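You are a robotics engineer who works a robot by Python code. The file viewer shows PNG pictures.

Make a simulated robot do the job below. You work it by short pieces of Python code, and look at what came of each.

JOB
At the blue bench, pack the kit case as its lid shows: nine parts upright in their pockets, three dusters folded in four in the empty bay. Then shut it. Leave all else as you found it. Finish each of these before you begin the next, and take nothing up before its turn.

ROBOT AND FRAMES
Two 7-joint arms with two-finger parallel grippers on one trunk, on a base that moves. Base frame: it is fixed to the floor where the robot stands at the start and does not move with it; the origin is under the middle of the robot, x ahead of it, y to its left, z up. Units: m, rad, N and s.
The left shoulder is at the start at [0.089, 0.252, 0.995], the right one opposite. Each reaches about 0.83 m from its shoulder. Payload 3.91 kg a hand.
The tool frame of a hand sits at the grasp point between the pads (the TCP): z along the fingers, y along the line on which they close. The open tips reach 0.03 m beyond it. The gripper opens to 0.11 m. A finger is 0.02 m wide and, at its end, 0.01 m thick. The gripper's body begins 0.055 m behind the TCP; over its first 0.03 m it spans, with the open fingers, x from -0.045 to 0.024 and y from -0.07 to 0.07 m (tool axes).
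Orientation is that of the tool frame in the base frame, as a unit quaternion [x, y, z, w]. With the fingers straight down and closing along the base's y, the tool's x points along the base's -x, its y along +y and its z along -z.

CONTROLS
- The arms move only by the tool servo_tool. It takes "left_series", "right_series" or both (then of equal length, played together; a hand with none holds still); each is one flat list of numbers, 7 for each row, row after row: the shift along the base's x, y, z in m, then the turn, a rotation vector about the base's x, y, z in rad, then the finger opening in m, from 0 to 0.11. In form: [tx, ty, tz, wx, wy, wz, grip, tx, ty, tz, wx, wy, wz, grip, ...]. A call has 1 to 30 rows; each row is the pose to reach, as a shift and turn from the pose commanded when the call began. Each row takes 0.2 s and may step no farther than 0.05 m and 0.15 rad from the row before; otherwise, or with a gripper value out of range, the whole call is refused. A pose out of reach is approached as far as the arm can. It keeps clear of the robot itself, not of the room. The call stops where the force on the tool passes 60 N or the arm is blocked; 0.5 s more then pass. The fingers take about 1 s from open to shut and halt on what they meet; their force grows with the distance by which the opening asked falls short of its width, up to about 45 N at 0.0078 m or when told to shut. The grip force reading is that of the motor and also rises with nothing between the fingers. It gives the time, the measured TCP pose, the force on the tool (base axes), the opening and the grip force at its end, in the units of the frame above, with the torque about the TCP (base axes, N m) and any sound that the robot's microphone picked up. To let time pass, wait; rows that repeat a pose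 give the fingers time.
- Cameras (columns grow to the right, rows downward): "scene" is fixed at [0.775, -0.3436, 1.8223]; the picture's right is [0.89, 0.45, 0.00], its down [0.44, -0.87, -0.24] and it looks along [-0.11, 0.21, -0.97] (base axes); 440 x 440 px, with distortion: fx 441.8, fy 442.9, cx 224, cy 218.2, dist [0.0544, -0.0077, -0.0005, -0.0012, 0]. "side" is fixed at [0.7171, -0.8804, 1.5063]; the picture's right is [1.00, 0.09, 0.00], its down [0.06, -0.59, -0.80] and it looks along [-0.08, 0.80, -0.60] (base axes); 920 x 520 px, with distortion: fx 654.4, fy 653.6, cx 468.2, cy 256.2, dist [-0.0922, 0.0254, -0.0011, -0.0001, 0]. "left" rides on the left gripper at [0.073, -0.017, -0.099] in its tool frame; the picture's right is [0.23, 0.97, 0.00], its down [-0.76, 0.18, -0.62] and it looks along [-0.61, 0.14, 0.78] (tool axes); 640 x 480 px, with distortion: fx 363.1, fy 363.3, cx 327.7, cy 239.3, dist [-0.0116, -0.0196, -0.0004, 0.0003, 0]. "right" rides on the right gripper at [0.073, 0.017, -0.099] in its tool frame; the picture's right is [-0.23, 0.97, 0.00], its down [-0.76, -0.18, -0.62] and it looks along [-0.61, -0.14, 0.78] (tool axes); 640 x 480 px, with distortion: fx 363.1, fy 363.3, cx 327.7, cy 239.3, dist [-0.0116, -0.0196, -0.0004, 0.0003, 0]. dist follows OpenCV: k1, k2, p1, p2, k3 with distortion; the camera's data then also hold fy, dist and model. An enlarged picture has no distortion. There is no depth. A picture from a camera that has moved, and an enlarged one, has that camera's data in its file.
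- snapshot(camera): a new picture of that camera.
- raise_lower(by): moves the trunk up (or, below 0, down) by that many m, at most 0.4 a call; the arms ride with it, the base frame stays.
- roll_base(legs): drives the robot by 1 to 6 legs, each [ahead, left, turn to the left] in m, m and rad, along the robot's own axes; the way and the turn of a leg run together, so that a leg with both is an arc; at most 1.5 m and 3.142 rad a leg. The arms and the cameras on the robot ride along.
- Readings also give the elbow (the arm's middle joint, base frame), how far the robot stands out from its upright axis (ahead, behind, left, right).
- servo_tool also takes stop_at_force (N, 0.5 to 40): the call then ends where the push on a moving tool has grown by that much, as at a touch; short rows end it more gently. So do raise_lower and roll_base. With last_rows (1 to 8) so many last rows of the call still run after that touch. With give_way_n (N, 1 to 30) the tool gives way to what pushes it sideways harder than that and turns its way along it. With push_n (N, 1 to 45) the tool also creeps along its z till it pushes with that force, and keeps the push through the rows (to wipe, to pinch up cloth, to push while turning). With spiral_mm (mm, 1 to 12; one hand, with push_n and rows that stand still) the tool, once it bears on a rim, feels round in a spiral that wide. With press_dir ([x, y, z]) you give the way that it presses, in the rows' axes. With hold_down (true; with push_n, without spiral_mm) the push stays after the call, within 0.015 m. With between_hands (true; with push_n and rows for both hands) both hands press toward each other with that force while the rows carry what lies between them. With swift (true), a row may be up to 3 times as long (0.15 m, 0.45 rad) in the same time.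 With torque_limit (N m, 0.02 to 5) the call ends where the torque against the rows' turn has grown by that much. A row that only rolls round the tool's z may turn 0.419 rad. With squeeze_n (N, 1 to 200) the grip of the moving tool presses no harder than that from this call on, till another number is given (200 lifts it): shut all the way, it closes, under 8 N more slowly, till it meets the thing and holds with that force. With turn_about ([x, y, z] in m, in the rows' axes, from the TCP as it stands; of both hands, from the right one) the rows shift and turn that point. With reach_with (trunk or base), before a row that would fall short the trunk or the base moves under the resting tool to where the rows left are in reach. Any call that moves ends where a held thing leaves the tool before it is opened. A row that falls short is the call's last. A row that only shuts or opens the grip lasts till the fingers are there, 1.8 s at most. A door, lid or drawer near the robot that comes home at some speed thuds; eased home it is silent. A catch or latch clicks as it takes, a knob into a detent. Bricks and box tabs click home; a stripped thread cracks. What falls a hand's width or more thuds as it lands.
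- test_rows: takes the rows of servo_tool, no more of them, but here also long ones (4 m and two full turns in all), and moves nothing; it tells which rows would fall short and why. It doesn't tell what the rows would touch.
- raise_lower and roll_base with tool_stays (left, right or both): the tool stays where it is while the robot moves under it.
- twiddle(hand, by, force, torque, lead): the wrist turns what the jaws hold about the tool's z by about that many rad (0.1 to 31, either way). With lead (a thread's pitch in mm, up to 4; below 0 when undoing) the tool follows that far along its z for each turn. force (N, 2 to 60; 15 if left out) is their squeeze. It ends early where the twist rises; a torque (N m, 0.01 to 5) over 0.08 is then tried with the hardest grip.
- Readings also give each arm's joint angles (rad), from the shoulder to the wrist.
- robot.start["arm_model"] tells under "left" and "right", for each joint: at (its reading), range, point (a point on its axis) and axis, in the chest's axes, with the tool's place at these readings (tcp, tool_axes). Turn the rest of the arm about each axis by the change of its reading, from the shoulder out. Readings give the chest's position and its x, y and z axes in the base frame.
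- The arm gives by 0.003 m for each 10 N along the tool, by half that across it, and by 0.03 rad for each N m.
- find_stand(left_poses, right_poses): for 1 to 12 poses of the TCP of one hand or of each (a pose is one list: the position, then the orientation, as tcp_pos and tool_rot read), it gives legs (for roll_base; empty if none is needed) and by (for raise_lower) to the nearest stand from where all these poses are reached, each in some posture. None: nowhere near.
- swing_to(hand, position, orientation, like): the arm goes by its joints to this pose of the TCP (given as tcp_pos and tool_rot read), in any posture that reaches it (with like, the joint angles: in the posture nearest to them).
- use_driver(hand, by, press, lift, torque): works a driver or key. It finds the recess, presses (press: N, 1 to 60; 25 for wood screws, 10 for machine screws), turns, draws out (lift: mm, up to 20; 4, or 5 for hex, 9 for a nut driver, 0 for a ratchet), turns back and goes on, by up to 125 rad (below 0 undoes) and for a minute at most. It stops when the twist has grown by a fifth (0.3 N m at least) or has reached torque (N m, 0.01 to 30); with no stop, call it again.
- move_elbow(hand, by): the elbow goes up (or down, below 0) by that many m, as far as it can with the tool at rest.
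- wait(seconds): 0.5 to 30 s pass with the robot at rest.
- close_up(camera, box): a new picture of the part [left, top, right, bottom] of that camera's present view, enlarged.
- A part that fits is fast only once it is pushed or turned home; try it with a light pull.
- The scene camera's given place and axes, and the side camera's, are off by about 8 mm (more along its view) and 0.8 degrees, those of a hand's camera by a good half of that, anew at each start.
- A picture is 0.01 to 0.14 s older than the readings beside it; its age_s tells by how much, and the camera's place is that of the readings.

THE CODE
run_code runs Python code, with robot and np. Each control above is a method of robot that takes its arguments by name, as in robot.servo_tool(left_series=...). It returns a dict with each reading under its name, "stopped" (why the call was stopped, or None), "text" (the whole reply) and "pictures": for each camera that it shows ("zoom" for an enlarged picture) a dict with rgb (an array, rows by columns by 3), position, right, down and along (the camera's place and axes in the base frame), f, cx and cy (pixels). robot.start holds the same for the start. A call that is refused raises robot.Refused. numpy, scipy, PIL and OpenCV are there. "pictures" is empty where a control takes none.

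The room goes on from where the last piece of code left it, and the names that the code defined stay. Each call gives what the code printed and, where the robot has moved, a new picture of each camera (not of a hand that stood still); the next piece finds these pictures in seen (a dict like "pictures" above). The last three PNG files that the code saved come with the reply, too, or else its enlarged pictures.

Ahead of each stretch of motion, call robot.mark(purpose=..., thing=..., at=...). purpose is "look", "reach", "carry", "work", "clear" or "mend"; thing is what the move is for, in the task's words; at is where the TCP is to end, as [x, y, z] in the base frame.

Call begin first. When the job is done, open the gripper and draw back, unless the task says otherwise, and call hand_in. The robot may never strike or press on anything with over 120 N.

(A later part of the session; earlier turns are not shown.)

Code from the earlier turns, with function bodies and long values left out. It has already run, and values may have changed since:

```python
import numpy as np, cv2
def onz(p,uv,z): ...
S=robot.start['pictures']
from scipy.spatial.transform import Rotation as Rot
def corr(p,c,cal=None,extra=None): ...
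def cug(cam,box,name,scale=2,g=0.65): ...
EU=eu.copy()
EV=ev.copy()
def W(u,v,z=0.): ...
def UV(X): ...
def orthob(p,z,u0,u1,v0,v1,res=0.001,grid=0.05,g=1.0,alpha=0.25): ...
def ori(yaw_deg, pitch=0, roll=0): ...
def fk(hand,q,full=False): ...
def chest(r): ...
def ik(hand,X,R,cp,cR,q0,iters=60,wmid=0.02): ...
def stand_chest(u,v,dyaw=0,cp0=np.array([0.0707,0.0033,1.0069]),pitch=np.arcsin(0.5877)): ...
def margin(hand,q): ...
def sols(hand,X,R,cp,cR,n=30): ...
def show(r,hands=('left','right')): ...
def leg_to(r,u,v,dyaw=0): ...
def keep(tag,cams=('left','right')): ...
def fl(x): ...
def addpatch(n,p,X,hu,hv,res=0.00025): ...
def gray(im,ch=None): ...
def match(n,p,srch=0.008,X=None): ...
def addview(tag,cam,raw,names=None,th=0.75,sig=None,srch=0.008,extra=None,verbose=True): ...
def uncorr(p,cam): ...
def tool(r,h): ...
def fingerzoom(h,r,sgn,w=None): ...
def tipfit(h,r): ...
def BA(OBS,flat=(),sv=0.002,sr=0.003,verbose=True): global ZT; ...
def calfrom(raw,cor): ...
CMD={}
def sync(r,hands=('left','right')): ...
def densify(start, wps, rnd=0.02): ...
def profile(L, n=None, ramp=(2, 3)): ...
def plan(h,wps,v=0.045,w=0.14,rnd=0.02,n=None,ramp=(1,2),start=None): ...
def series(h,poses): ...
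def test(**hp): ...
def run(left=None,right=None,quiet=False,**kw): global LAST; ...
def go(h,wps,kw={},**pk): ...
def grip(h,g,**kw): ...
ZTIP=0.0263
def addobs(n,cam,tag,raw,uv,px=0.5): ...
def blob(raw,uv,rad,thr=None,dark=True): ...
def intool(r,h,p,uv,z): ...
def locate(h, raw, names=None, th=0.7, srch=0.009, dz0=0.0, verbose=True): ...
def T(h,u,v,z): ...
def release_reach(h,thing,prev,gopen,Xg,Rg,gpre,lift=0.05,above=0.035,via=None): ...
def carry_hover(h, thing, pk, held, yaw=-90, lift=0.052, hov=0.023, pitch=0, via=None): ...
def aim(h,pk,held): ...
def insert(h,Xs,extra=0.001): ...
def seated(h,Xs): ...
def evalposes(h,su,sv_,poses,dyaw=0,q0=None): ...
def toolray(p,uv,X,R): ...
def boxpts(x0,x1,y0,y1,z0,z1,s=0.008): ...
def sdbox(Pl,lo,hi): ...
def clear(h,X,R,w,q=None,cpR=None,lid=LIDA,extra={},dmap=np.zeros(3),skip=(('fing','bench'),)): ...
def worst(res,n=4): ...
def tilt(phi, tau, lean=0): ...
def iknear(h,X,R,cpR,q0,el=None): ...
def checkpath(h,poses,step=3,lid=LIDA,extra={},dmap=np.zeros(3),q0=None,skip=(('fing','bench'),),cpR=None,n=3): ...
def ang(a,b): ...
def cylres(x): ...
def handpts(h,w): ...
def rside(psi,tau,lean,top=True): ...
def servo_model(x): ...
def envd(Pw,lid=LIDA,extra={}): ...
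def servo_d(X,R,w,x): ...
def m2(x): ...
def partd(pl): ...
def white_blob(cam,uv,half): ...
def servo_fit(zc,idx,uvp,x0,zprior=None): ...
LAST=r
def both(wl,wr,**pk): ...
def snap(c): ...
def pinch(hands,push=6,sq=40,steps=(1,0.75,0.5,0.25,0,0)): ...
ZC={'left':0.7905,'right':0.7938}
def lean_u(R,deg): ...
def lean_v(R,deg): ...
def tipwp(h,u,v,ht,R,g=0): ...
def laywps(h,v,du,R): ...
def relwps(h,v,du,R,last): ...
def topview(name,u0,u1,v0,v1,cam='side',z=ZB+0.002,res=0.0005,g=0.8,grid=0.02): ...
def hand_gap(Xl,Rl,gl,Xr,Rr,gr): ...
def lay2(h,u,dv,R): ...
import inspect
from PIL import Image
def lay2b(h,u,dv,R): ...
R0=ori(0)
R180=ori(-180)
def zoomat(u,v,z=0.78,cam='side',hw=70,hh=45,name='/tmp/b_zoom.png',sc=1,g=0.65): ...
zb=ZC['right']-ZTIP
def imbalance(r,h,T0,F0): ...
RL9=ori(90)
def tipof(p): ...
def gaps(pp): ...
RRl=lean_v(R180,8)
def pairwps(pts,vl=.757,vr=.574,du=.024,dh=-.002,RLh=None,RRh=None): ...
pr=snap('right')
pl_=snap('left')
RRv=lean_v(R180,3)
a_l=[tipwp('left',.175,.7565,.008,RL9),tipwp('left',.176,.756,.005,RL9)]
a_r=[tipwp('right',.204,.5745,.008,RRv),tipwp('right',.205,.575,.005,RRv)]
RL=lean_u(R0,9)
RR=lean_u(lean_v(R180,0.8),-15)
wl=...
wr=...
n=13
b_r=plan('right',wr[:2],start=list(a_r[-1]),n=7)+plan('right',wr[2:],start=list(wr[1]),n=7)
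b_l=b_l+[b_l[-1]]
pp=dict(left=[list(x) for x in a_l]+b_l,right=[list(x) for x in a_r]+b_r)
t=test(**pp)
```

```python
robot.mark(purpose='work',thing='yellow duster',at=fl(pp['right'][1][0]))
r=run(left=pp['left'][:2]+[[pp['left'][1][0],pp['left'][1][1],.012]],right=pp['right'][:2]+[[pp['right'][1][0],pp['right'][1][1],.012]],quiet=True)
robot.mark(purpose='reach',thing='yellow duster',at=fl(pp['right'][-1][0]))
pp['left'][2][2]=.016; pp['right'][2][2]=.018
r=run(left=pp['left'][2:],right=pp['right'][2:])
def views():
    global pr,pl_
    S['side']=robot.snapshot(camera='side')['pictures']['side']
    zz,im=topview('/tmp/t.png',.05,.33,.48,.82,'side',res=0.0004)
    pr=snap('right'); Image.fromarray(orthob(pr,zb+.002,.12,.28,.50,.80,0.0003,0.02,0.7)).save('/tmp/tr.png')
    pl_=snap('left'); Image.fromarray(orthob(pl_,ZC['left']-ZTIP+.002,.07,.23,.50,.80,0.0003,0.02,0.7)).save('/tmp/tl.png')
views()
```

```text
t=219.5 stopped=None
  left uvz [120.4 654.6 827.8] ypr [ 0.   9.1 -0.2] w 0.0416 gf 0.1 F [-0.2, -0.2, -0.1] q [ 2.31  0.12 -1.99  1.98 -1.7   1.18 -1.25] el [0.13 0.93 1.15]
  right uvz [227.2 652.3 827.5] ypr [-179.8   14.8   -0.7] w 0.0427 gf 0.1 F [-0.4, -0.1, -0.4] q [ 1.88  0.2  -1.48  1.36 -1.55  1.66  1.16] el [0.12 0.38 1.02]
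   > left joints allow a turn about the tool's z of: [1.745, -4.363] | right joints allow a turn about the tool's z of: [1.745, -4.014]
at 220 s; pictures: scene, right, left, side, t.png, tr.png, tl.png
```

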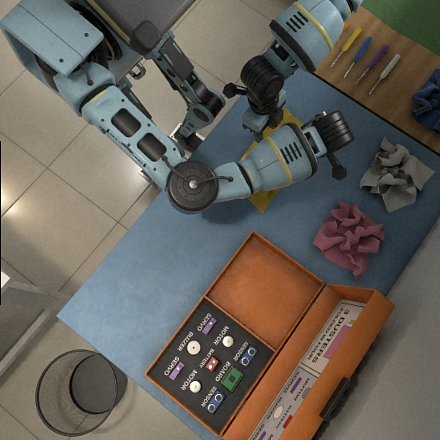

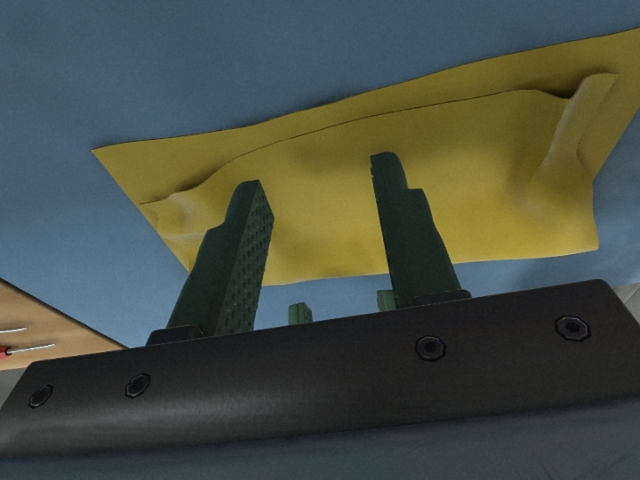

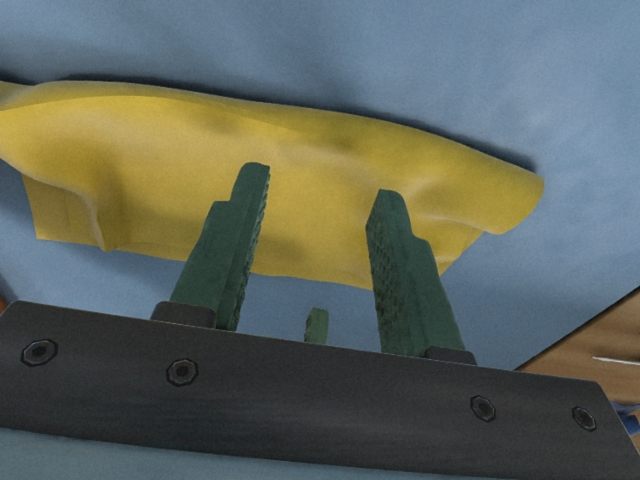

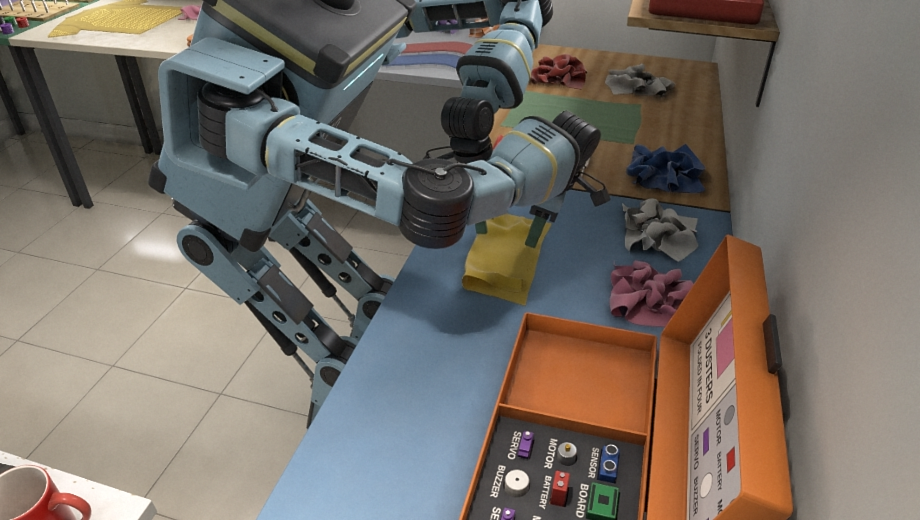

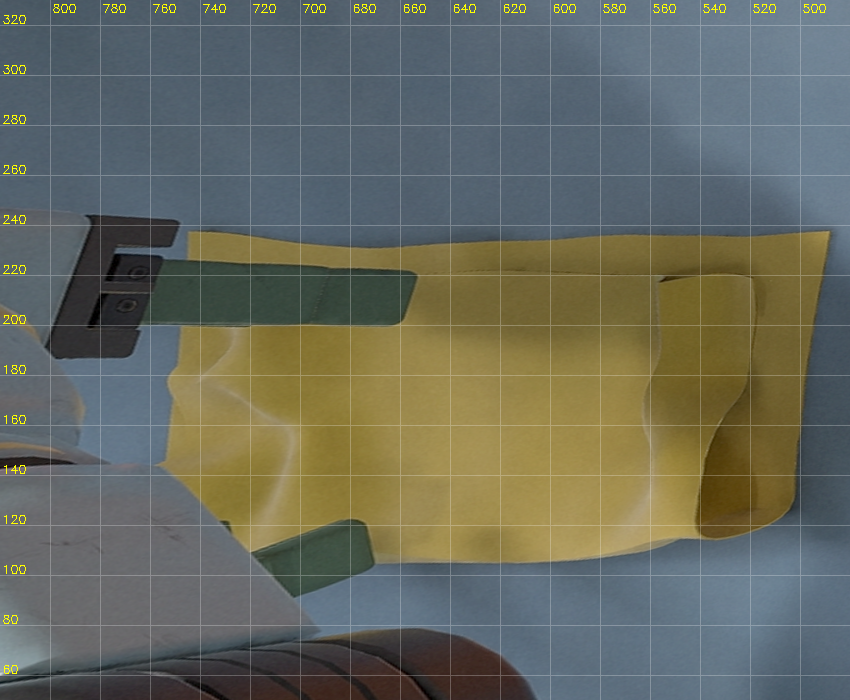

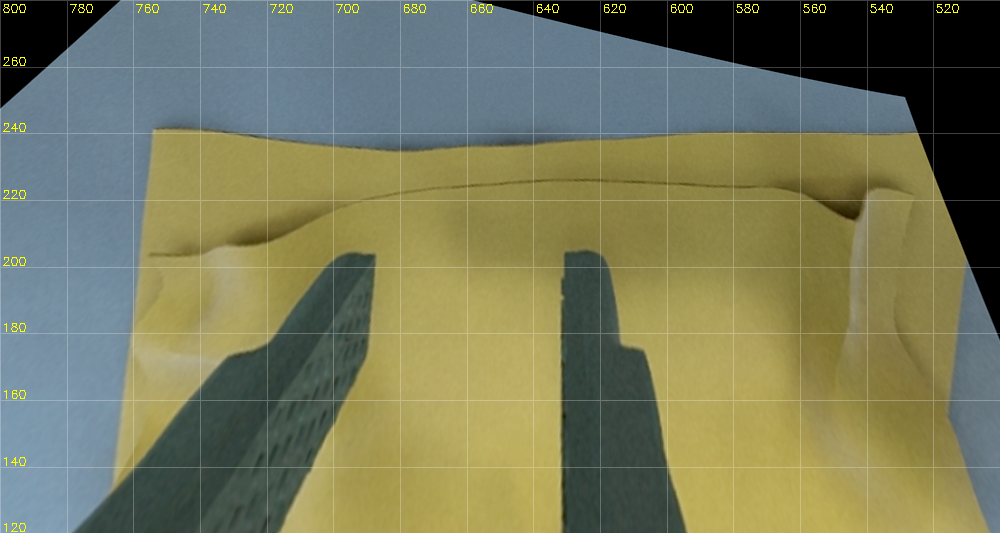

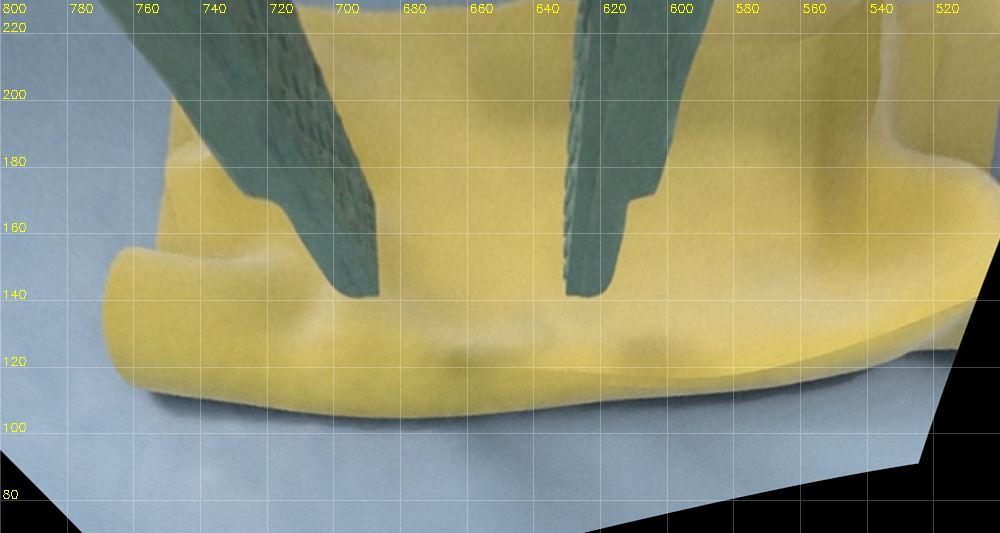

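```python
def resync(r=None,hands=('left','right')):
    r=r or LAST
    for h in hands:
        X,R=tool(r,h); CMD[h]=[X,R,CMD[h][2]]
resync()
RL=ori(4,9); RR=lean_v(ori(-176.5,15),0.8)
wl=[tipwp('left',.129,.630,.020,RL,.042),tipwp('left',.129,.630,.010,RL,.042)]
wr=[tipwp('right',.2245,.625,.020,RR,.042),tipwp('right',.2245,.625,.010,RR,.042)]
pp=both(wl,wr,v=0.02)
t=test(**pp); print(t,gaps(pp)); assert 'every row' in t
robot.mark(purpose='reach',thing='yellow duster',at=fl(tipwp('right',.2245,.625,.002,RR)[0]))
r=run(**pp)
B0={h:(np.array(r[h+'_wrist_torque']),np.array(r[h+'_contact_force'])) for h in('left','right')}
pr=snap('right'); pl_=snap('left')
def tipmarks(p,h,g,R=None,X=None):
    X0,R0_=tool(LAST,h); X=X0 if X is None else X; R=R0_ if R is None else R
    return [np.round(UV(X+R.apply([0.0095,s*(g/2+.004),ZTIP]))*1000,1) for s in(1,-1)]
print(tipmarks(pr,'right',.042),tipmarks(pl_,'left',.042))
Image.fromarray(orthob(pr,zb+.001,.19,.26,.56,.69,0.00015,0.01,0.7)).save('/tmp/tr.png')
Image.fromarray(orthob(pl_,ZC['left']-ZTIP+.002,.09,.16,.565,.695,0.00015,0.01,0.7)).save('/tmp/tl.png')
```

```text
every row is in reach [(39, 95), (39, 95), (39, 95), (39, 95)]
t=220.8 stopped=None
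  left uvz [125.7 629.8 800.5] ypr [ 3.9  9.  -0.1] w 0.0416 gf 0.0 F [0.0, -0.7, 0.1] q [ 2.26  0.02 -2.02  1.87 -1.71  1.15 -1.19] el [0.13 0.9  1.13]
  right uvz [230.9 624.5 803.2] ypr [-176.5   15.2   -0.7] w 0.0427 gf 0.0 F [-0.4, 0.0, -0.3] q [ 1.86  0.25 -1.52  1.37 -1.56  1.63  1.06] el [0.12 0.36 1.01]
   > left joints allow a turn about the tool's z of: [1.745, -4.538] | right joints allow a turn about the tool's z of: [1.92, -4.014]
Traceback (most recent call last):
  File "code143", line 18, in <module>
    print(tipmarks(pr,'right',.042),tipmarks(pl_,'left',.042))
          ~~~~~~~~^^^^^^^^^^^^^^^^^
  File "code143", line 17, in tipmarks
    return [np.round(UV(X+R.apply([0.0095,s*(g/2+.004),ZTIP]))*1000,1) for s in(1,-1)]
                     ~~^^^^^^^^^^^^^^^^^^^^^^^^^^^^^^^^^^^^^^^
  File "code12", line 4, in UV
    def UV(X): X=np.array(X,float); return np.stack([(X-B0)@EU,(X-B0)@EV,X[...,2]],-1)
                                                      ~^~~
TypeError: unsupported operand type(s) for -: 'float' and 'dict'
at 221 s; pictures: scene, right, left, side
```

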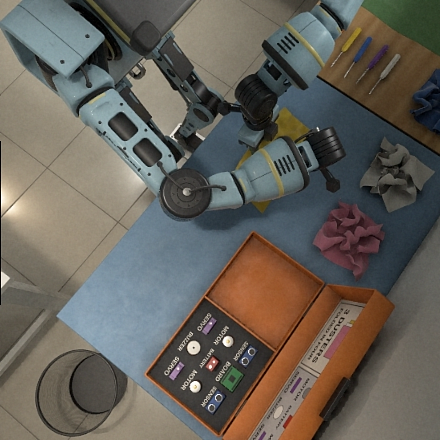

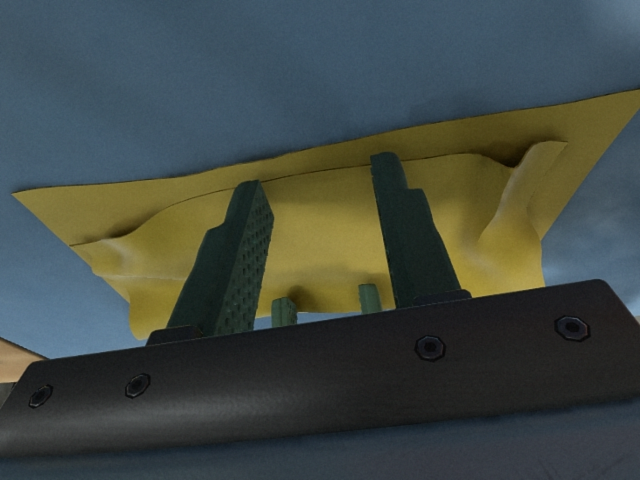

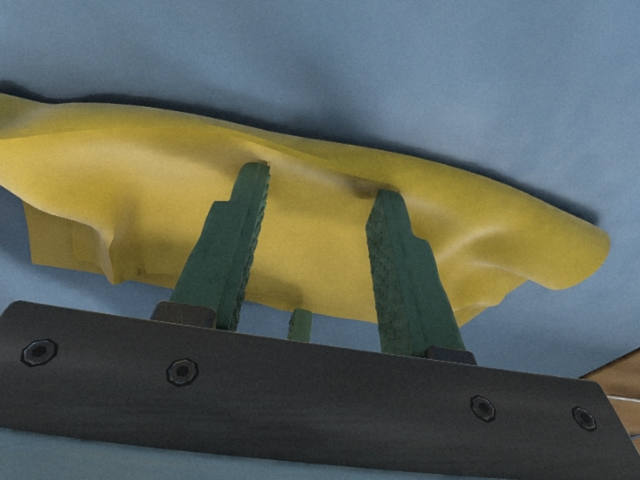

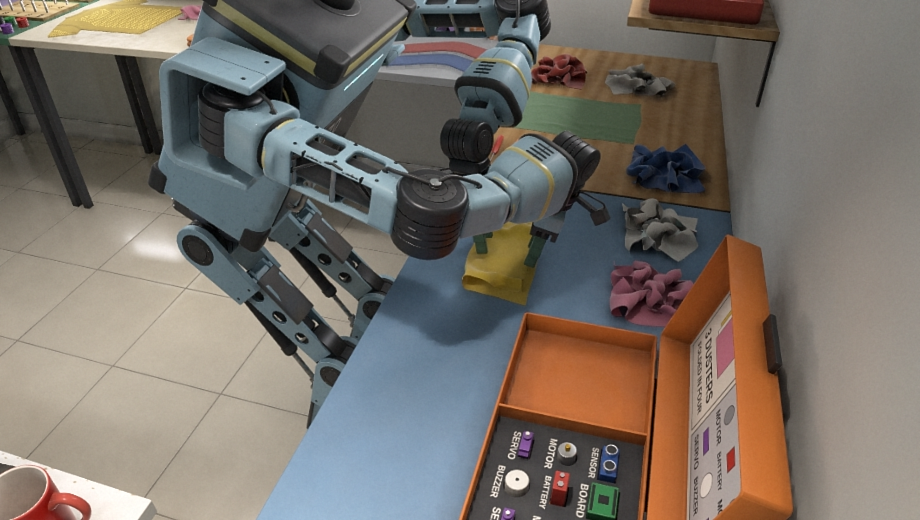

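```python
BASE0=B0
Xw=pp['left'][-1][0]+RL.apply([0,0,ZTIP]); B0=Xw-.129*EU-.630*EV; B0[2]=0
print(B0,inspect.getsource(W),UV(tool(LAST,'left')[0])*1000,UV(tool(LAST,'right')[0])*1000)
import types
used={}
def names(co):
    s=set(co.co_names)
    for c in co.co_consts:
        if isinstance(c,types.CodeType): s|=names(c)
    return s
for k_,f_ in list(globals().items()):
    if isinstance(f_,types.FunctionType) and f_.__globals__ is globals():
        for nm in names(f_.__code__):
            if nm in globals() and not isinstance(globals()[nm],(types.FunctionType,types.ModuleType,type)): used.setdefault(nm,[]).append(k_)
print({k:v[:3] for k,v in used.items()})
```

```text
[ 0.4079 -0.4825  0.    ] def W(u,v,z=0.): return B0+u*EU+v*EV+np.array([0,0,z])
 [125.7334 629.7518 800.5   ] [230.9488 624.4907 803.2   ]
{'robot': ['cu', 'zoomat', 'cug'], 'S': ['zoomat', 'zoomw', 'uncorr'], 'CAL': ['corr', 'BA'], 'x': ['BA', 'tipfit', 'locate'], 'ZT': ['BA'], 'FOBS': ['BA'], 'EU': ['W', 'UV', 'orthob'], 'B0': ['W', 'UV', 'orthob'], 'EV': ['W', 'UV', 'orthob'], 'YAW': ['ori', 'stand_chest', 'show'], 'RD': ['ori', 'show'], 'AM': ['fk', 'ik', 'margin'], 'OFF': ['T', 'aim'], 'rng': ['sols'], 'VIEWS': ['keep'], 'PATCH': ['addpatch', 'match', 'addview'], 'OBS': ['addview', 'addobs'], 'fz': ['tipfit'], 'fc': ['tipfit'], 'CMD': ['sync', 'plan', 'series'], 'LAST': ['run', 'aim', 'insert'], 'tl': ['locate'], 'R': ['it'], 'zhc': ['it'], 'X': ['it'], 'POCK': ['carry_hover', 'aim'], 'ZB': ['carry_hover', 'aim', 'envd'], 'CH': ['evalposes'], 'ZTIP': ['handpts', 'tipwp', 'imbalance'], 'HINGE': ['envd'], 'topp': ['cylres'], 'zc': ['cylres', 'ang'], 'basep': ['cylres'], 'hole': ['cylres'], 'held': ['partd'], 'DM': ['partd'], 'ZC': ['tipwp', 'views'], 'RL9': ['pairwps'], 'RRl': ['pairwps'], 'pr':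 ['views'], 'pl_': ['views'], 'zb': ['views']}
at 221 s; pictures: none, as the robot has not moved
```

```python
print(tipmarks(pr,'right',.042),tipmarks(pl_,'left',.042))
Image.fromarray(orthob(pr,zb+.001,.19,.26,.56,.69,0.00015,0.01,0.7)).save('/tmp/tr.png')
Image.fromarray(orthob(pl_,ZC['left']-ZTIP+.002,.09,.16,.565,.695,0.00015,0.01,0.7)).save('/tmp/tl.png')
for px in[(13,193),(640,88)]: print(np.round(UV(onz(pr,px,zb+.001))*1000))
```

```text
[array([234.6, 600. , 775. ]), array([231.7, 649.9, 775.6])] [array([118.8, 654.3, 773. ]), array([122.2, 604.4, 773.1])]
[241. 754. 768.]
[242. 507. 768.]
at 221 s; pictures: tr.png, tl.png
```

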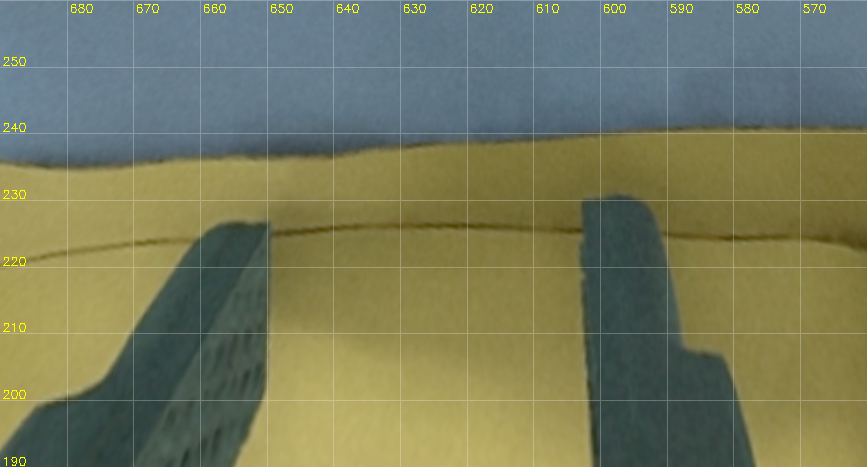

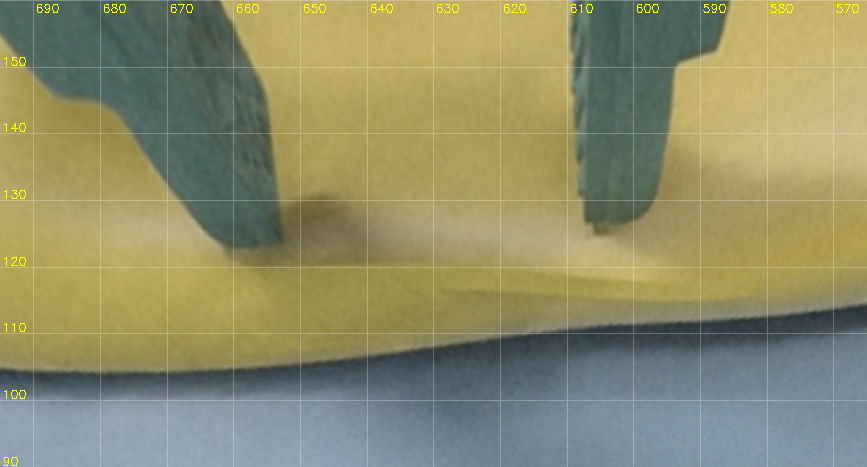

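```python
r=run(left=[tipwp('left',.129,.630,.005,RL,.042),tipwp('left',.129,.630,.0015,RL,.042)],right=[tipwp('right',.2248,.625,.005,RR,.042),tipwp('right',.2248,.625,.0012,RR,.042)])
r=run(left=[CMD['left']]*3,right=[CMD['right']]*3,push_n=9)
for h in('left','right'): print(h,imbalance(r,h,*BASE0[h]))
pr=snap('right'); Image.fromarray(orthob(pr,zb+.001,.19,.26,.56,.69,0.00015,0.01,0.7)).save('/tmp/tr.png')
```

```text
t=221.9 stopped=None
  left uvz [125.5 629.5 792.8] ypr [ 3.9  9.  -0.2] w 0.0416 gf 0.0 F [0.4, -0.4, 2.4] q [ 2.24  0.02 -2.04  1.86 -1.73  1.14 -1.18] el [0.13 0.9  1.12]
  right uvz [231.6 624.2 795.8] ypr [-176.5   15.2   -0.5] w 0.0388 gf 0.1 F [-1.3, -0.8, 4.3] q [ 1.85  0.25 -1.53  1.36 -1.57  1.62  1.05] el [0.12 0.36 1.01]
   > left joints allow a turn about the tool's z of: [1.745, -4.538] | right joints allow a turn about the tool's z of: [1.92, -4.014]
t=222.7 stopped=None
  left uvz [125.2 629.2 792.2] ypr [ 3.9  9.1 -0.3] w 0.0416 gf 0.1 F [1.4, 0.7, 8.0] q [ 2.24  0.02 -2.04  1.86 -1.73  1.14 -1.18] el [0.13 0.9  1.12]
  right uvz [231.4 624.6 795.8] ypr [-176.6   15.    -0.4] w 0.0420 gf 0.5 F [0.3, -0.7, 10.5] q [ 1.85  0.25 -1.53  1.36 -1.57  1.62  1.05] el [0.12 0.36 1.01]
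   > left joints allow a turn about the tool's z of: [1.745, -4.538] | right joints allow a turn about the tool's z of: [1.92, -4.014]
left {'Fz': np.float64(6.0), 'y_mm': np.float64(-27.9), 'x_mm': np.float64(11.8), 'ydir_v': 1.0}
right {'Fz': np.float64(7.2), 'y_mm': np.float64(3.3), 'x_mm': np.float64(12.6), 'ydir_v': -1.0}
at 223 s; pictures: scene, right, left, side, tr.png
```

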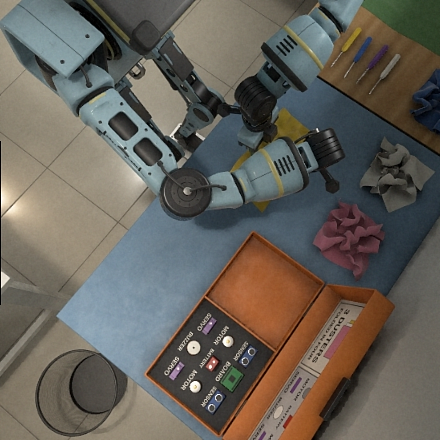

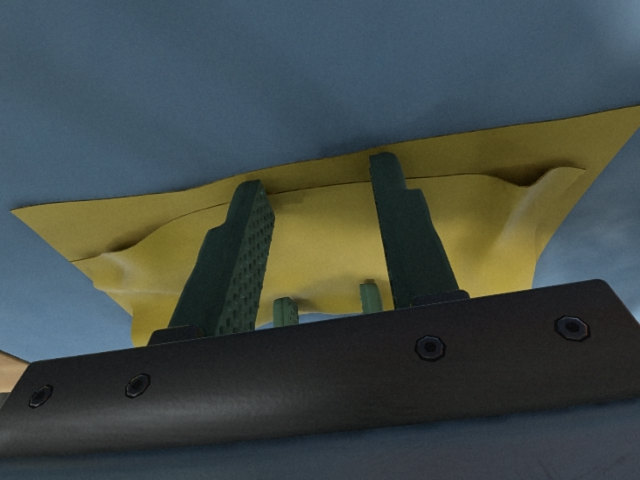

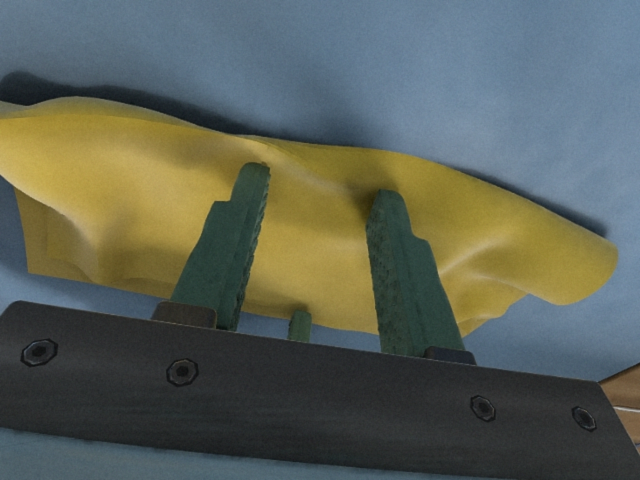

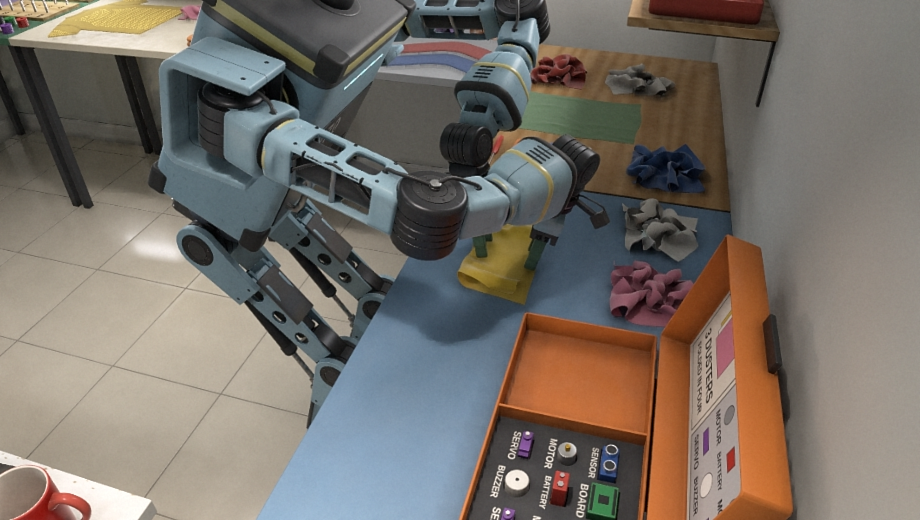

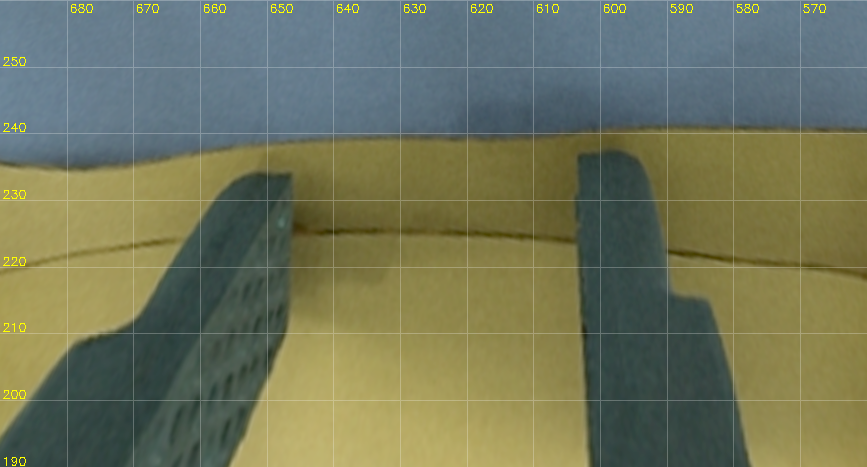

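```python
def retilt(h,deg,axis=None):
    X,R,g=CMD[h]; ax=R.apply([1,0,0]); 
    # positive deg lowers the finger on the tool's +y side
    for s in(1,-1):
        dR=Rot.from_rotvec(s*np.radians(abs(deg))*ax)
        if np.sign(((dR*R).apply([0,1,0])-R.apply([0,1,0]))[2])==-np.sign(deg): break
    tip=X+R.apply([0,0,ZTIP]); R2=dR*R
    return [tip-R2.apply([0,0,ZTIP]),R2,g]
pz=retilt('left',1.1)
r=run(left=[pz]*3,right=[CMD['right']]*3,push_n=9)
for h in('left','right'): print(h,imbalance(r,h,*BASE0[h]))
```

```text
t=223.6 stopped=None
  left uvz [125.3 629.6 792.3] ypr [ 4.1  9.  -1. ] w 0.0416 gf 0.0 F [0.6, -0.4, 7.2] q [ 2.24  0.03 -2.04  1.87 -1.74  1.13 -1.18] el [0.13 0.9  1.12]
  right uvz [231.6 624.5 795.8] ypr [-176.5   15.    -0.5] w 0.0420 gf 0.1 F [-0.2, -0.6, 10.5] q [ 1.85  0.25 -1.53  1.36 -1.57  1.62  1.05] el [0.12 0.36 1.01]
   > left joints allow a turn about the tool's z of: [1.745, -4.712] | right joints allow a turn about the tool's z of: [1.92, -4.014]
left {'Fz': np.float64(8.7), 'y_mm': np.float64(7.5), 'x_mm': np.float64(5.4), 'ydir_v': 1.0}
right {'Fz': np.float64(9.0), 'y_mm': np.float64(2.5), 'x_mm': np.float64(10.6), 'ydir_v': -1.0}
at 224 s; pictures: scene, side
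```

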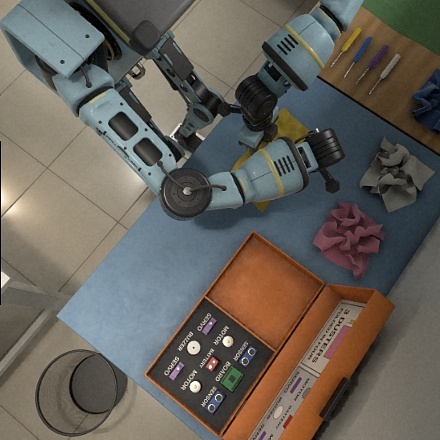

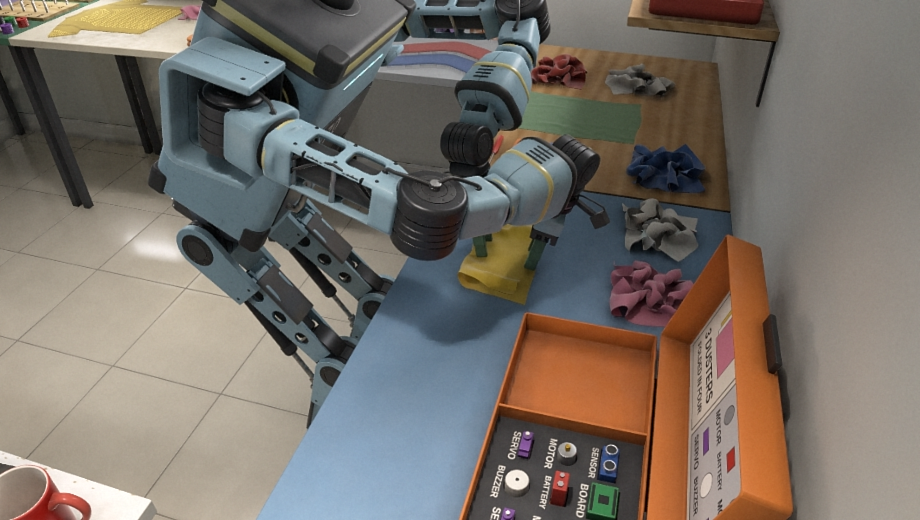

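```python
robot.mark(purpose='work',thing='yellow duster',at=fl(CMD['right'][0]))
r=pinch(['left','right'],9,steps=(0.75,0.5,0.25,0))
zs=zoomat(.175,.62,hw=55,hh=50)
zr=corr(cug('right',[200,110,440,290],'/tmp/r_zoom.png',1.4,0.6),'right')
```

```text
t=226.0 stopped=None
  left uvz [127.4 629.  792.9] ypr [ 3.9  9.3 -1.2] w 0.0018 gf 38.6 F [3.6, -3.1, 8.4] q [ 2.24  0.03 -2.04  1.87 -1.74  1.13 -1.18] el [0.13 0.9  1.12]
  right uvz [230.6 624.7 796.2] ypr [-176.4   15.4   -0.9] w 0.0018 gf 43.0 F [-3.7, -0.1, 10.8] q [ 1.85  0.25 -1.52  1.36 -1.57  1.62  1.05] el [0.12 0.36 1.01]
   > left joints allow a turn about the tool's z of: [1.745, -4.712] | right joints allow a turn about the tool's z of: [1.92, -4.014]
at 226 s; pictures: scene, right, left, side, b_zoom.png, r_zoom.png
```

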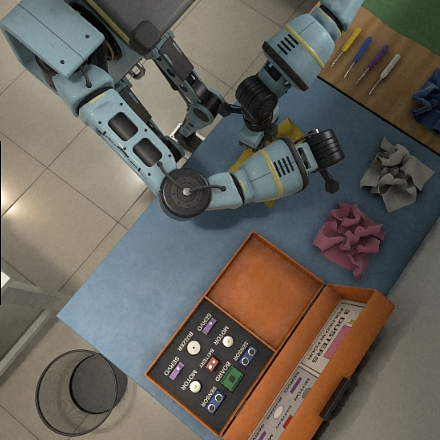

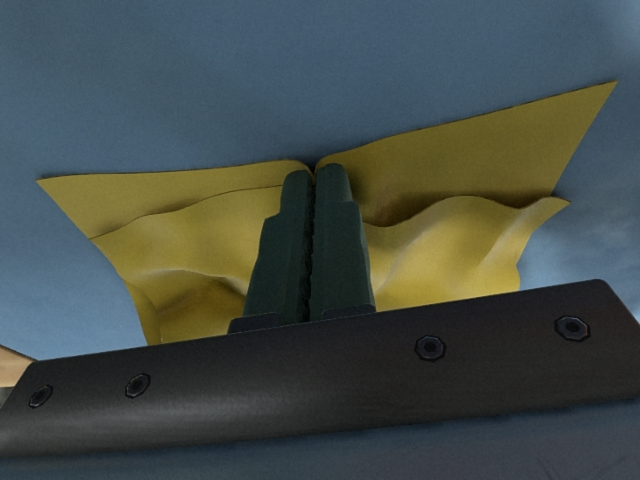

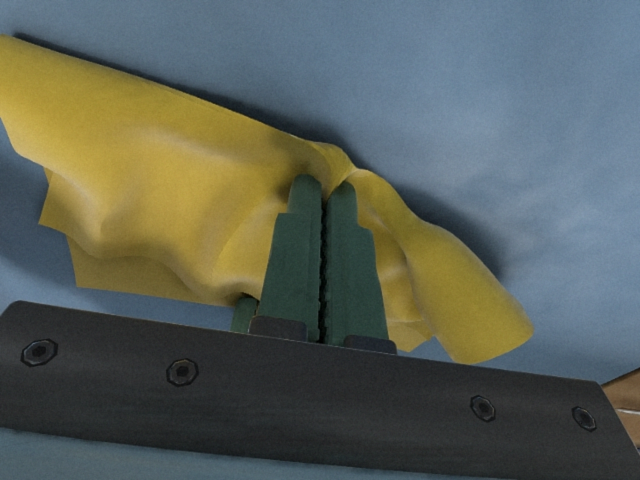

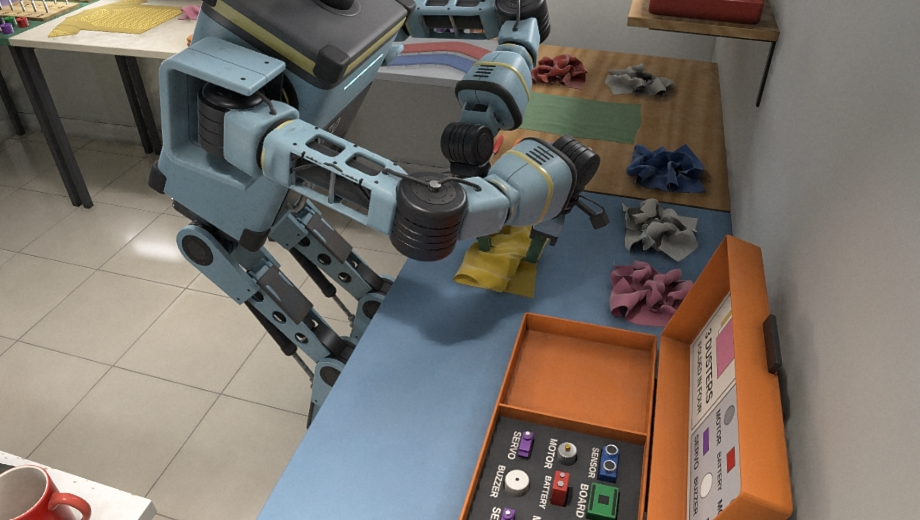

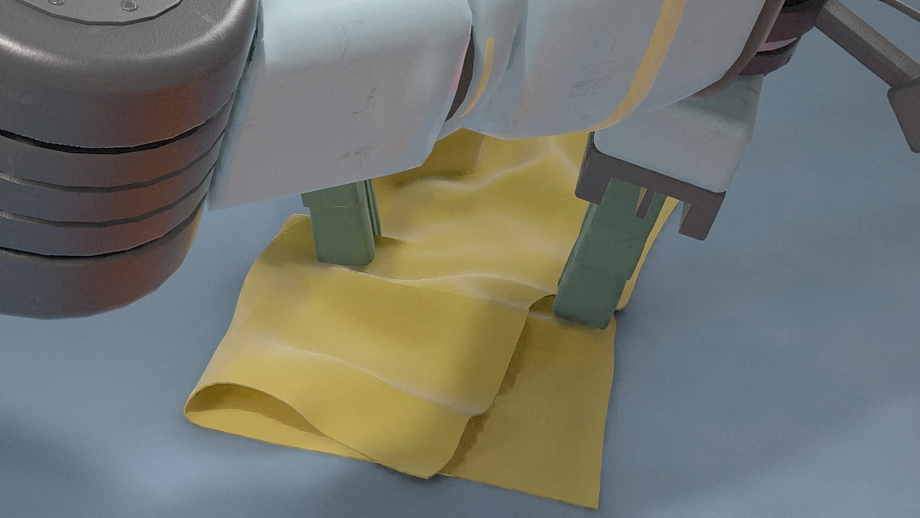

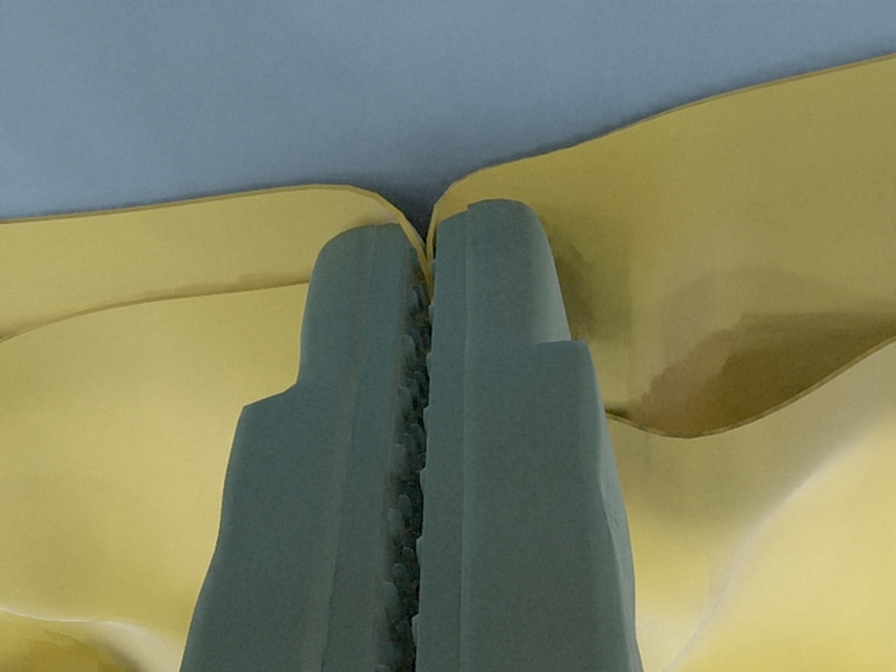

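```python
views()
```

```text
at 226 s; pictures: t.png, tr.png, tl.png
```

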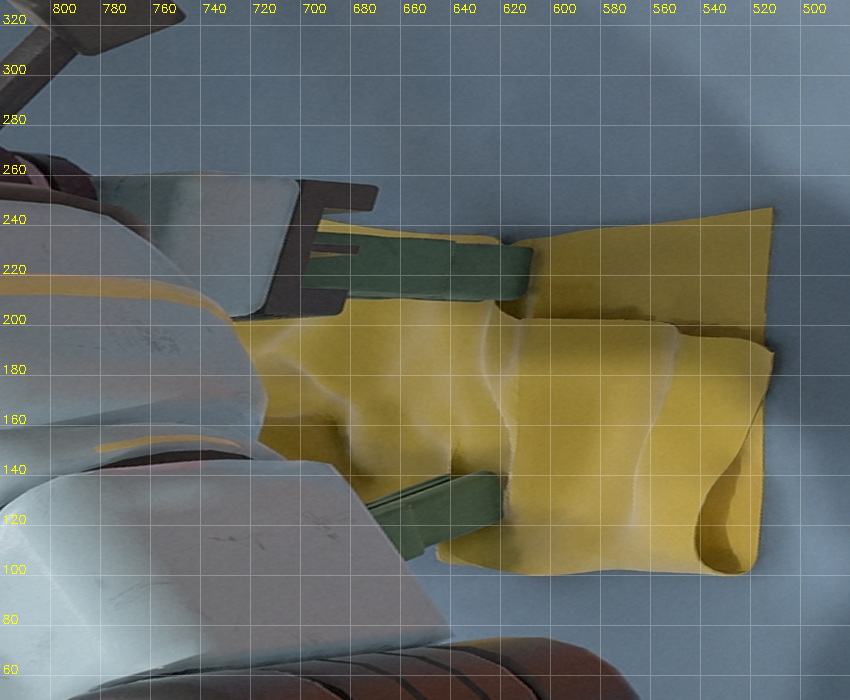

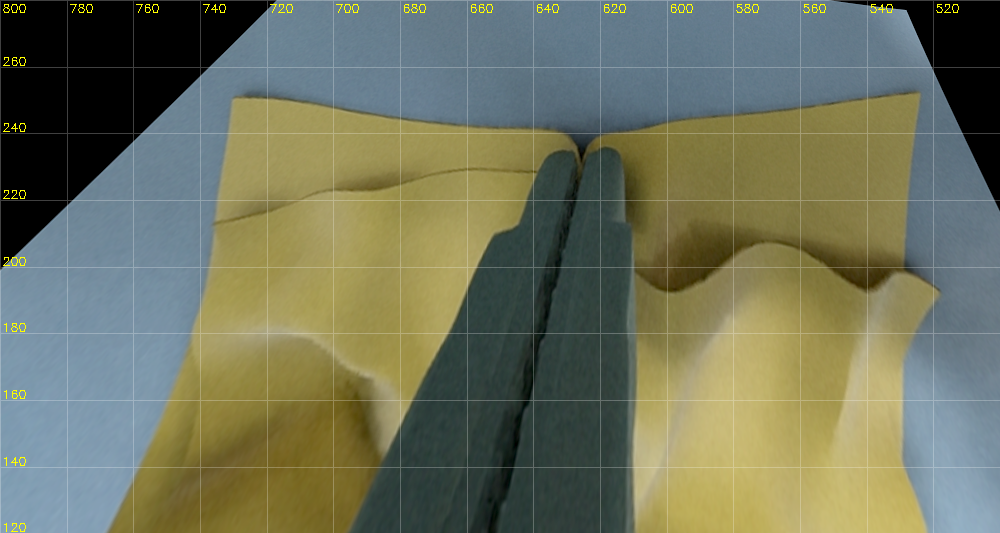

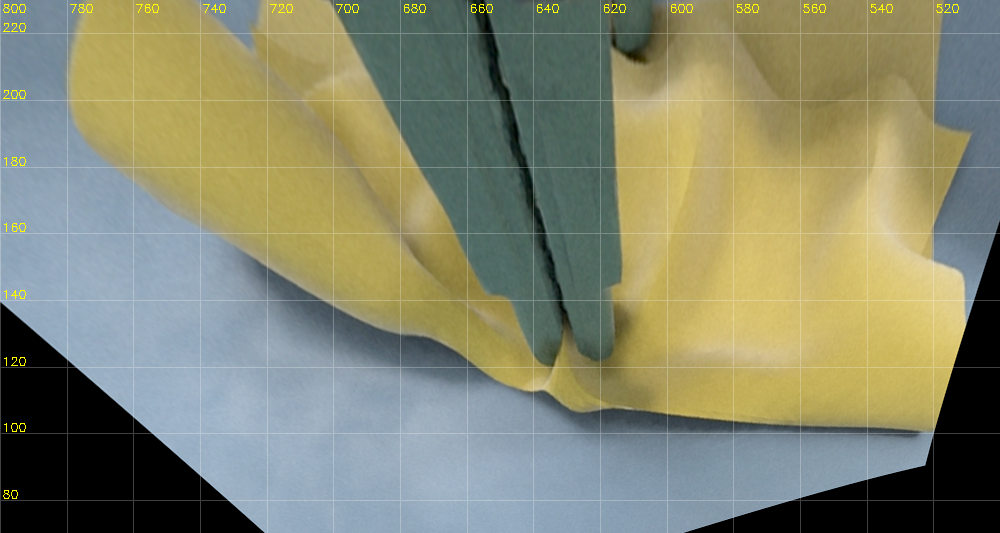

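```python
tl_=UV(tipof(CMD['left'])); tr_=UV(tipof(CMD['right'])); print(tl_,tr_)
RL=lean_u(R0,10); RR=lean_u(R180,-10)
wl=[tipwp('left',tl_[0],tl_[1],.02,CMD['left'][1]),tipwp('left',.1315,.622,.150,RL)]
wr=[tipwp('right',tr_[0]-.0005,tr_[1],.02,CMD['right'][1]),tipwp('right',.2235,.6265,.150,RR)]
pp=both(wl,wr,v=0.022)
t=test(**pp); print(t,gaps(pp)); assert 'every row' in t
robot.mark(purpose='work',thing='yellow duster',at=fl(pp['right'][-1][0]))
r=run(**pp); resync()
zs=zoomat(.175,.62,z=.85,hw=60,hh=50)
zr=corr(cug('right',[200,30,440,260],'/tmp/r_zoom.png',1.4,0.6),'right')
zl=corr(cug('left',[200,0,480,260],'/tmp/l_zoom.png',1.4,0.6),'left')
```

```text
[0.1316 0.6288 0.7669] [0.2236 0.6247 0.7708]
every row is in reach [(36, 91), (35, 91), (34, 91), (33, 91), (32, 91), (31, 91), (30, 92), (29, 92)]
t=228.2 stopped=None
  left uvz [125.5 623.2 935.3] ypr [0.1 9.4 0. ] w 0.0018 gf 38.0 F [1.0, -0.6, -0.2] q [ 2.47  0.09 -1.8   1.91 -1.45  1.31 -1.35] el [0.12 0.92 1.2 ]
  right uvz [228.3 626.1 938.9] ypr [-179.9   10.     0.2] w 0.0018 gf 43.8 F [-1.5, 0.0, -0.5] q [ 2.06  0.28 -1.4   1.51 -1.45  1.78  1.24] el [0.13 0.35 1.08]
   > left joints allow a turn about the tool's z of: [1.571, -4.538] | right joints allow a turn about the tool's z of: [1.745, -4.189]
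at 230 s; pictures: scene, right, left, side, b_zoom.png, r_zoom.png, l_zoom.png
```

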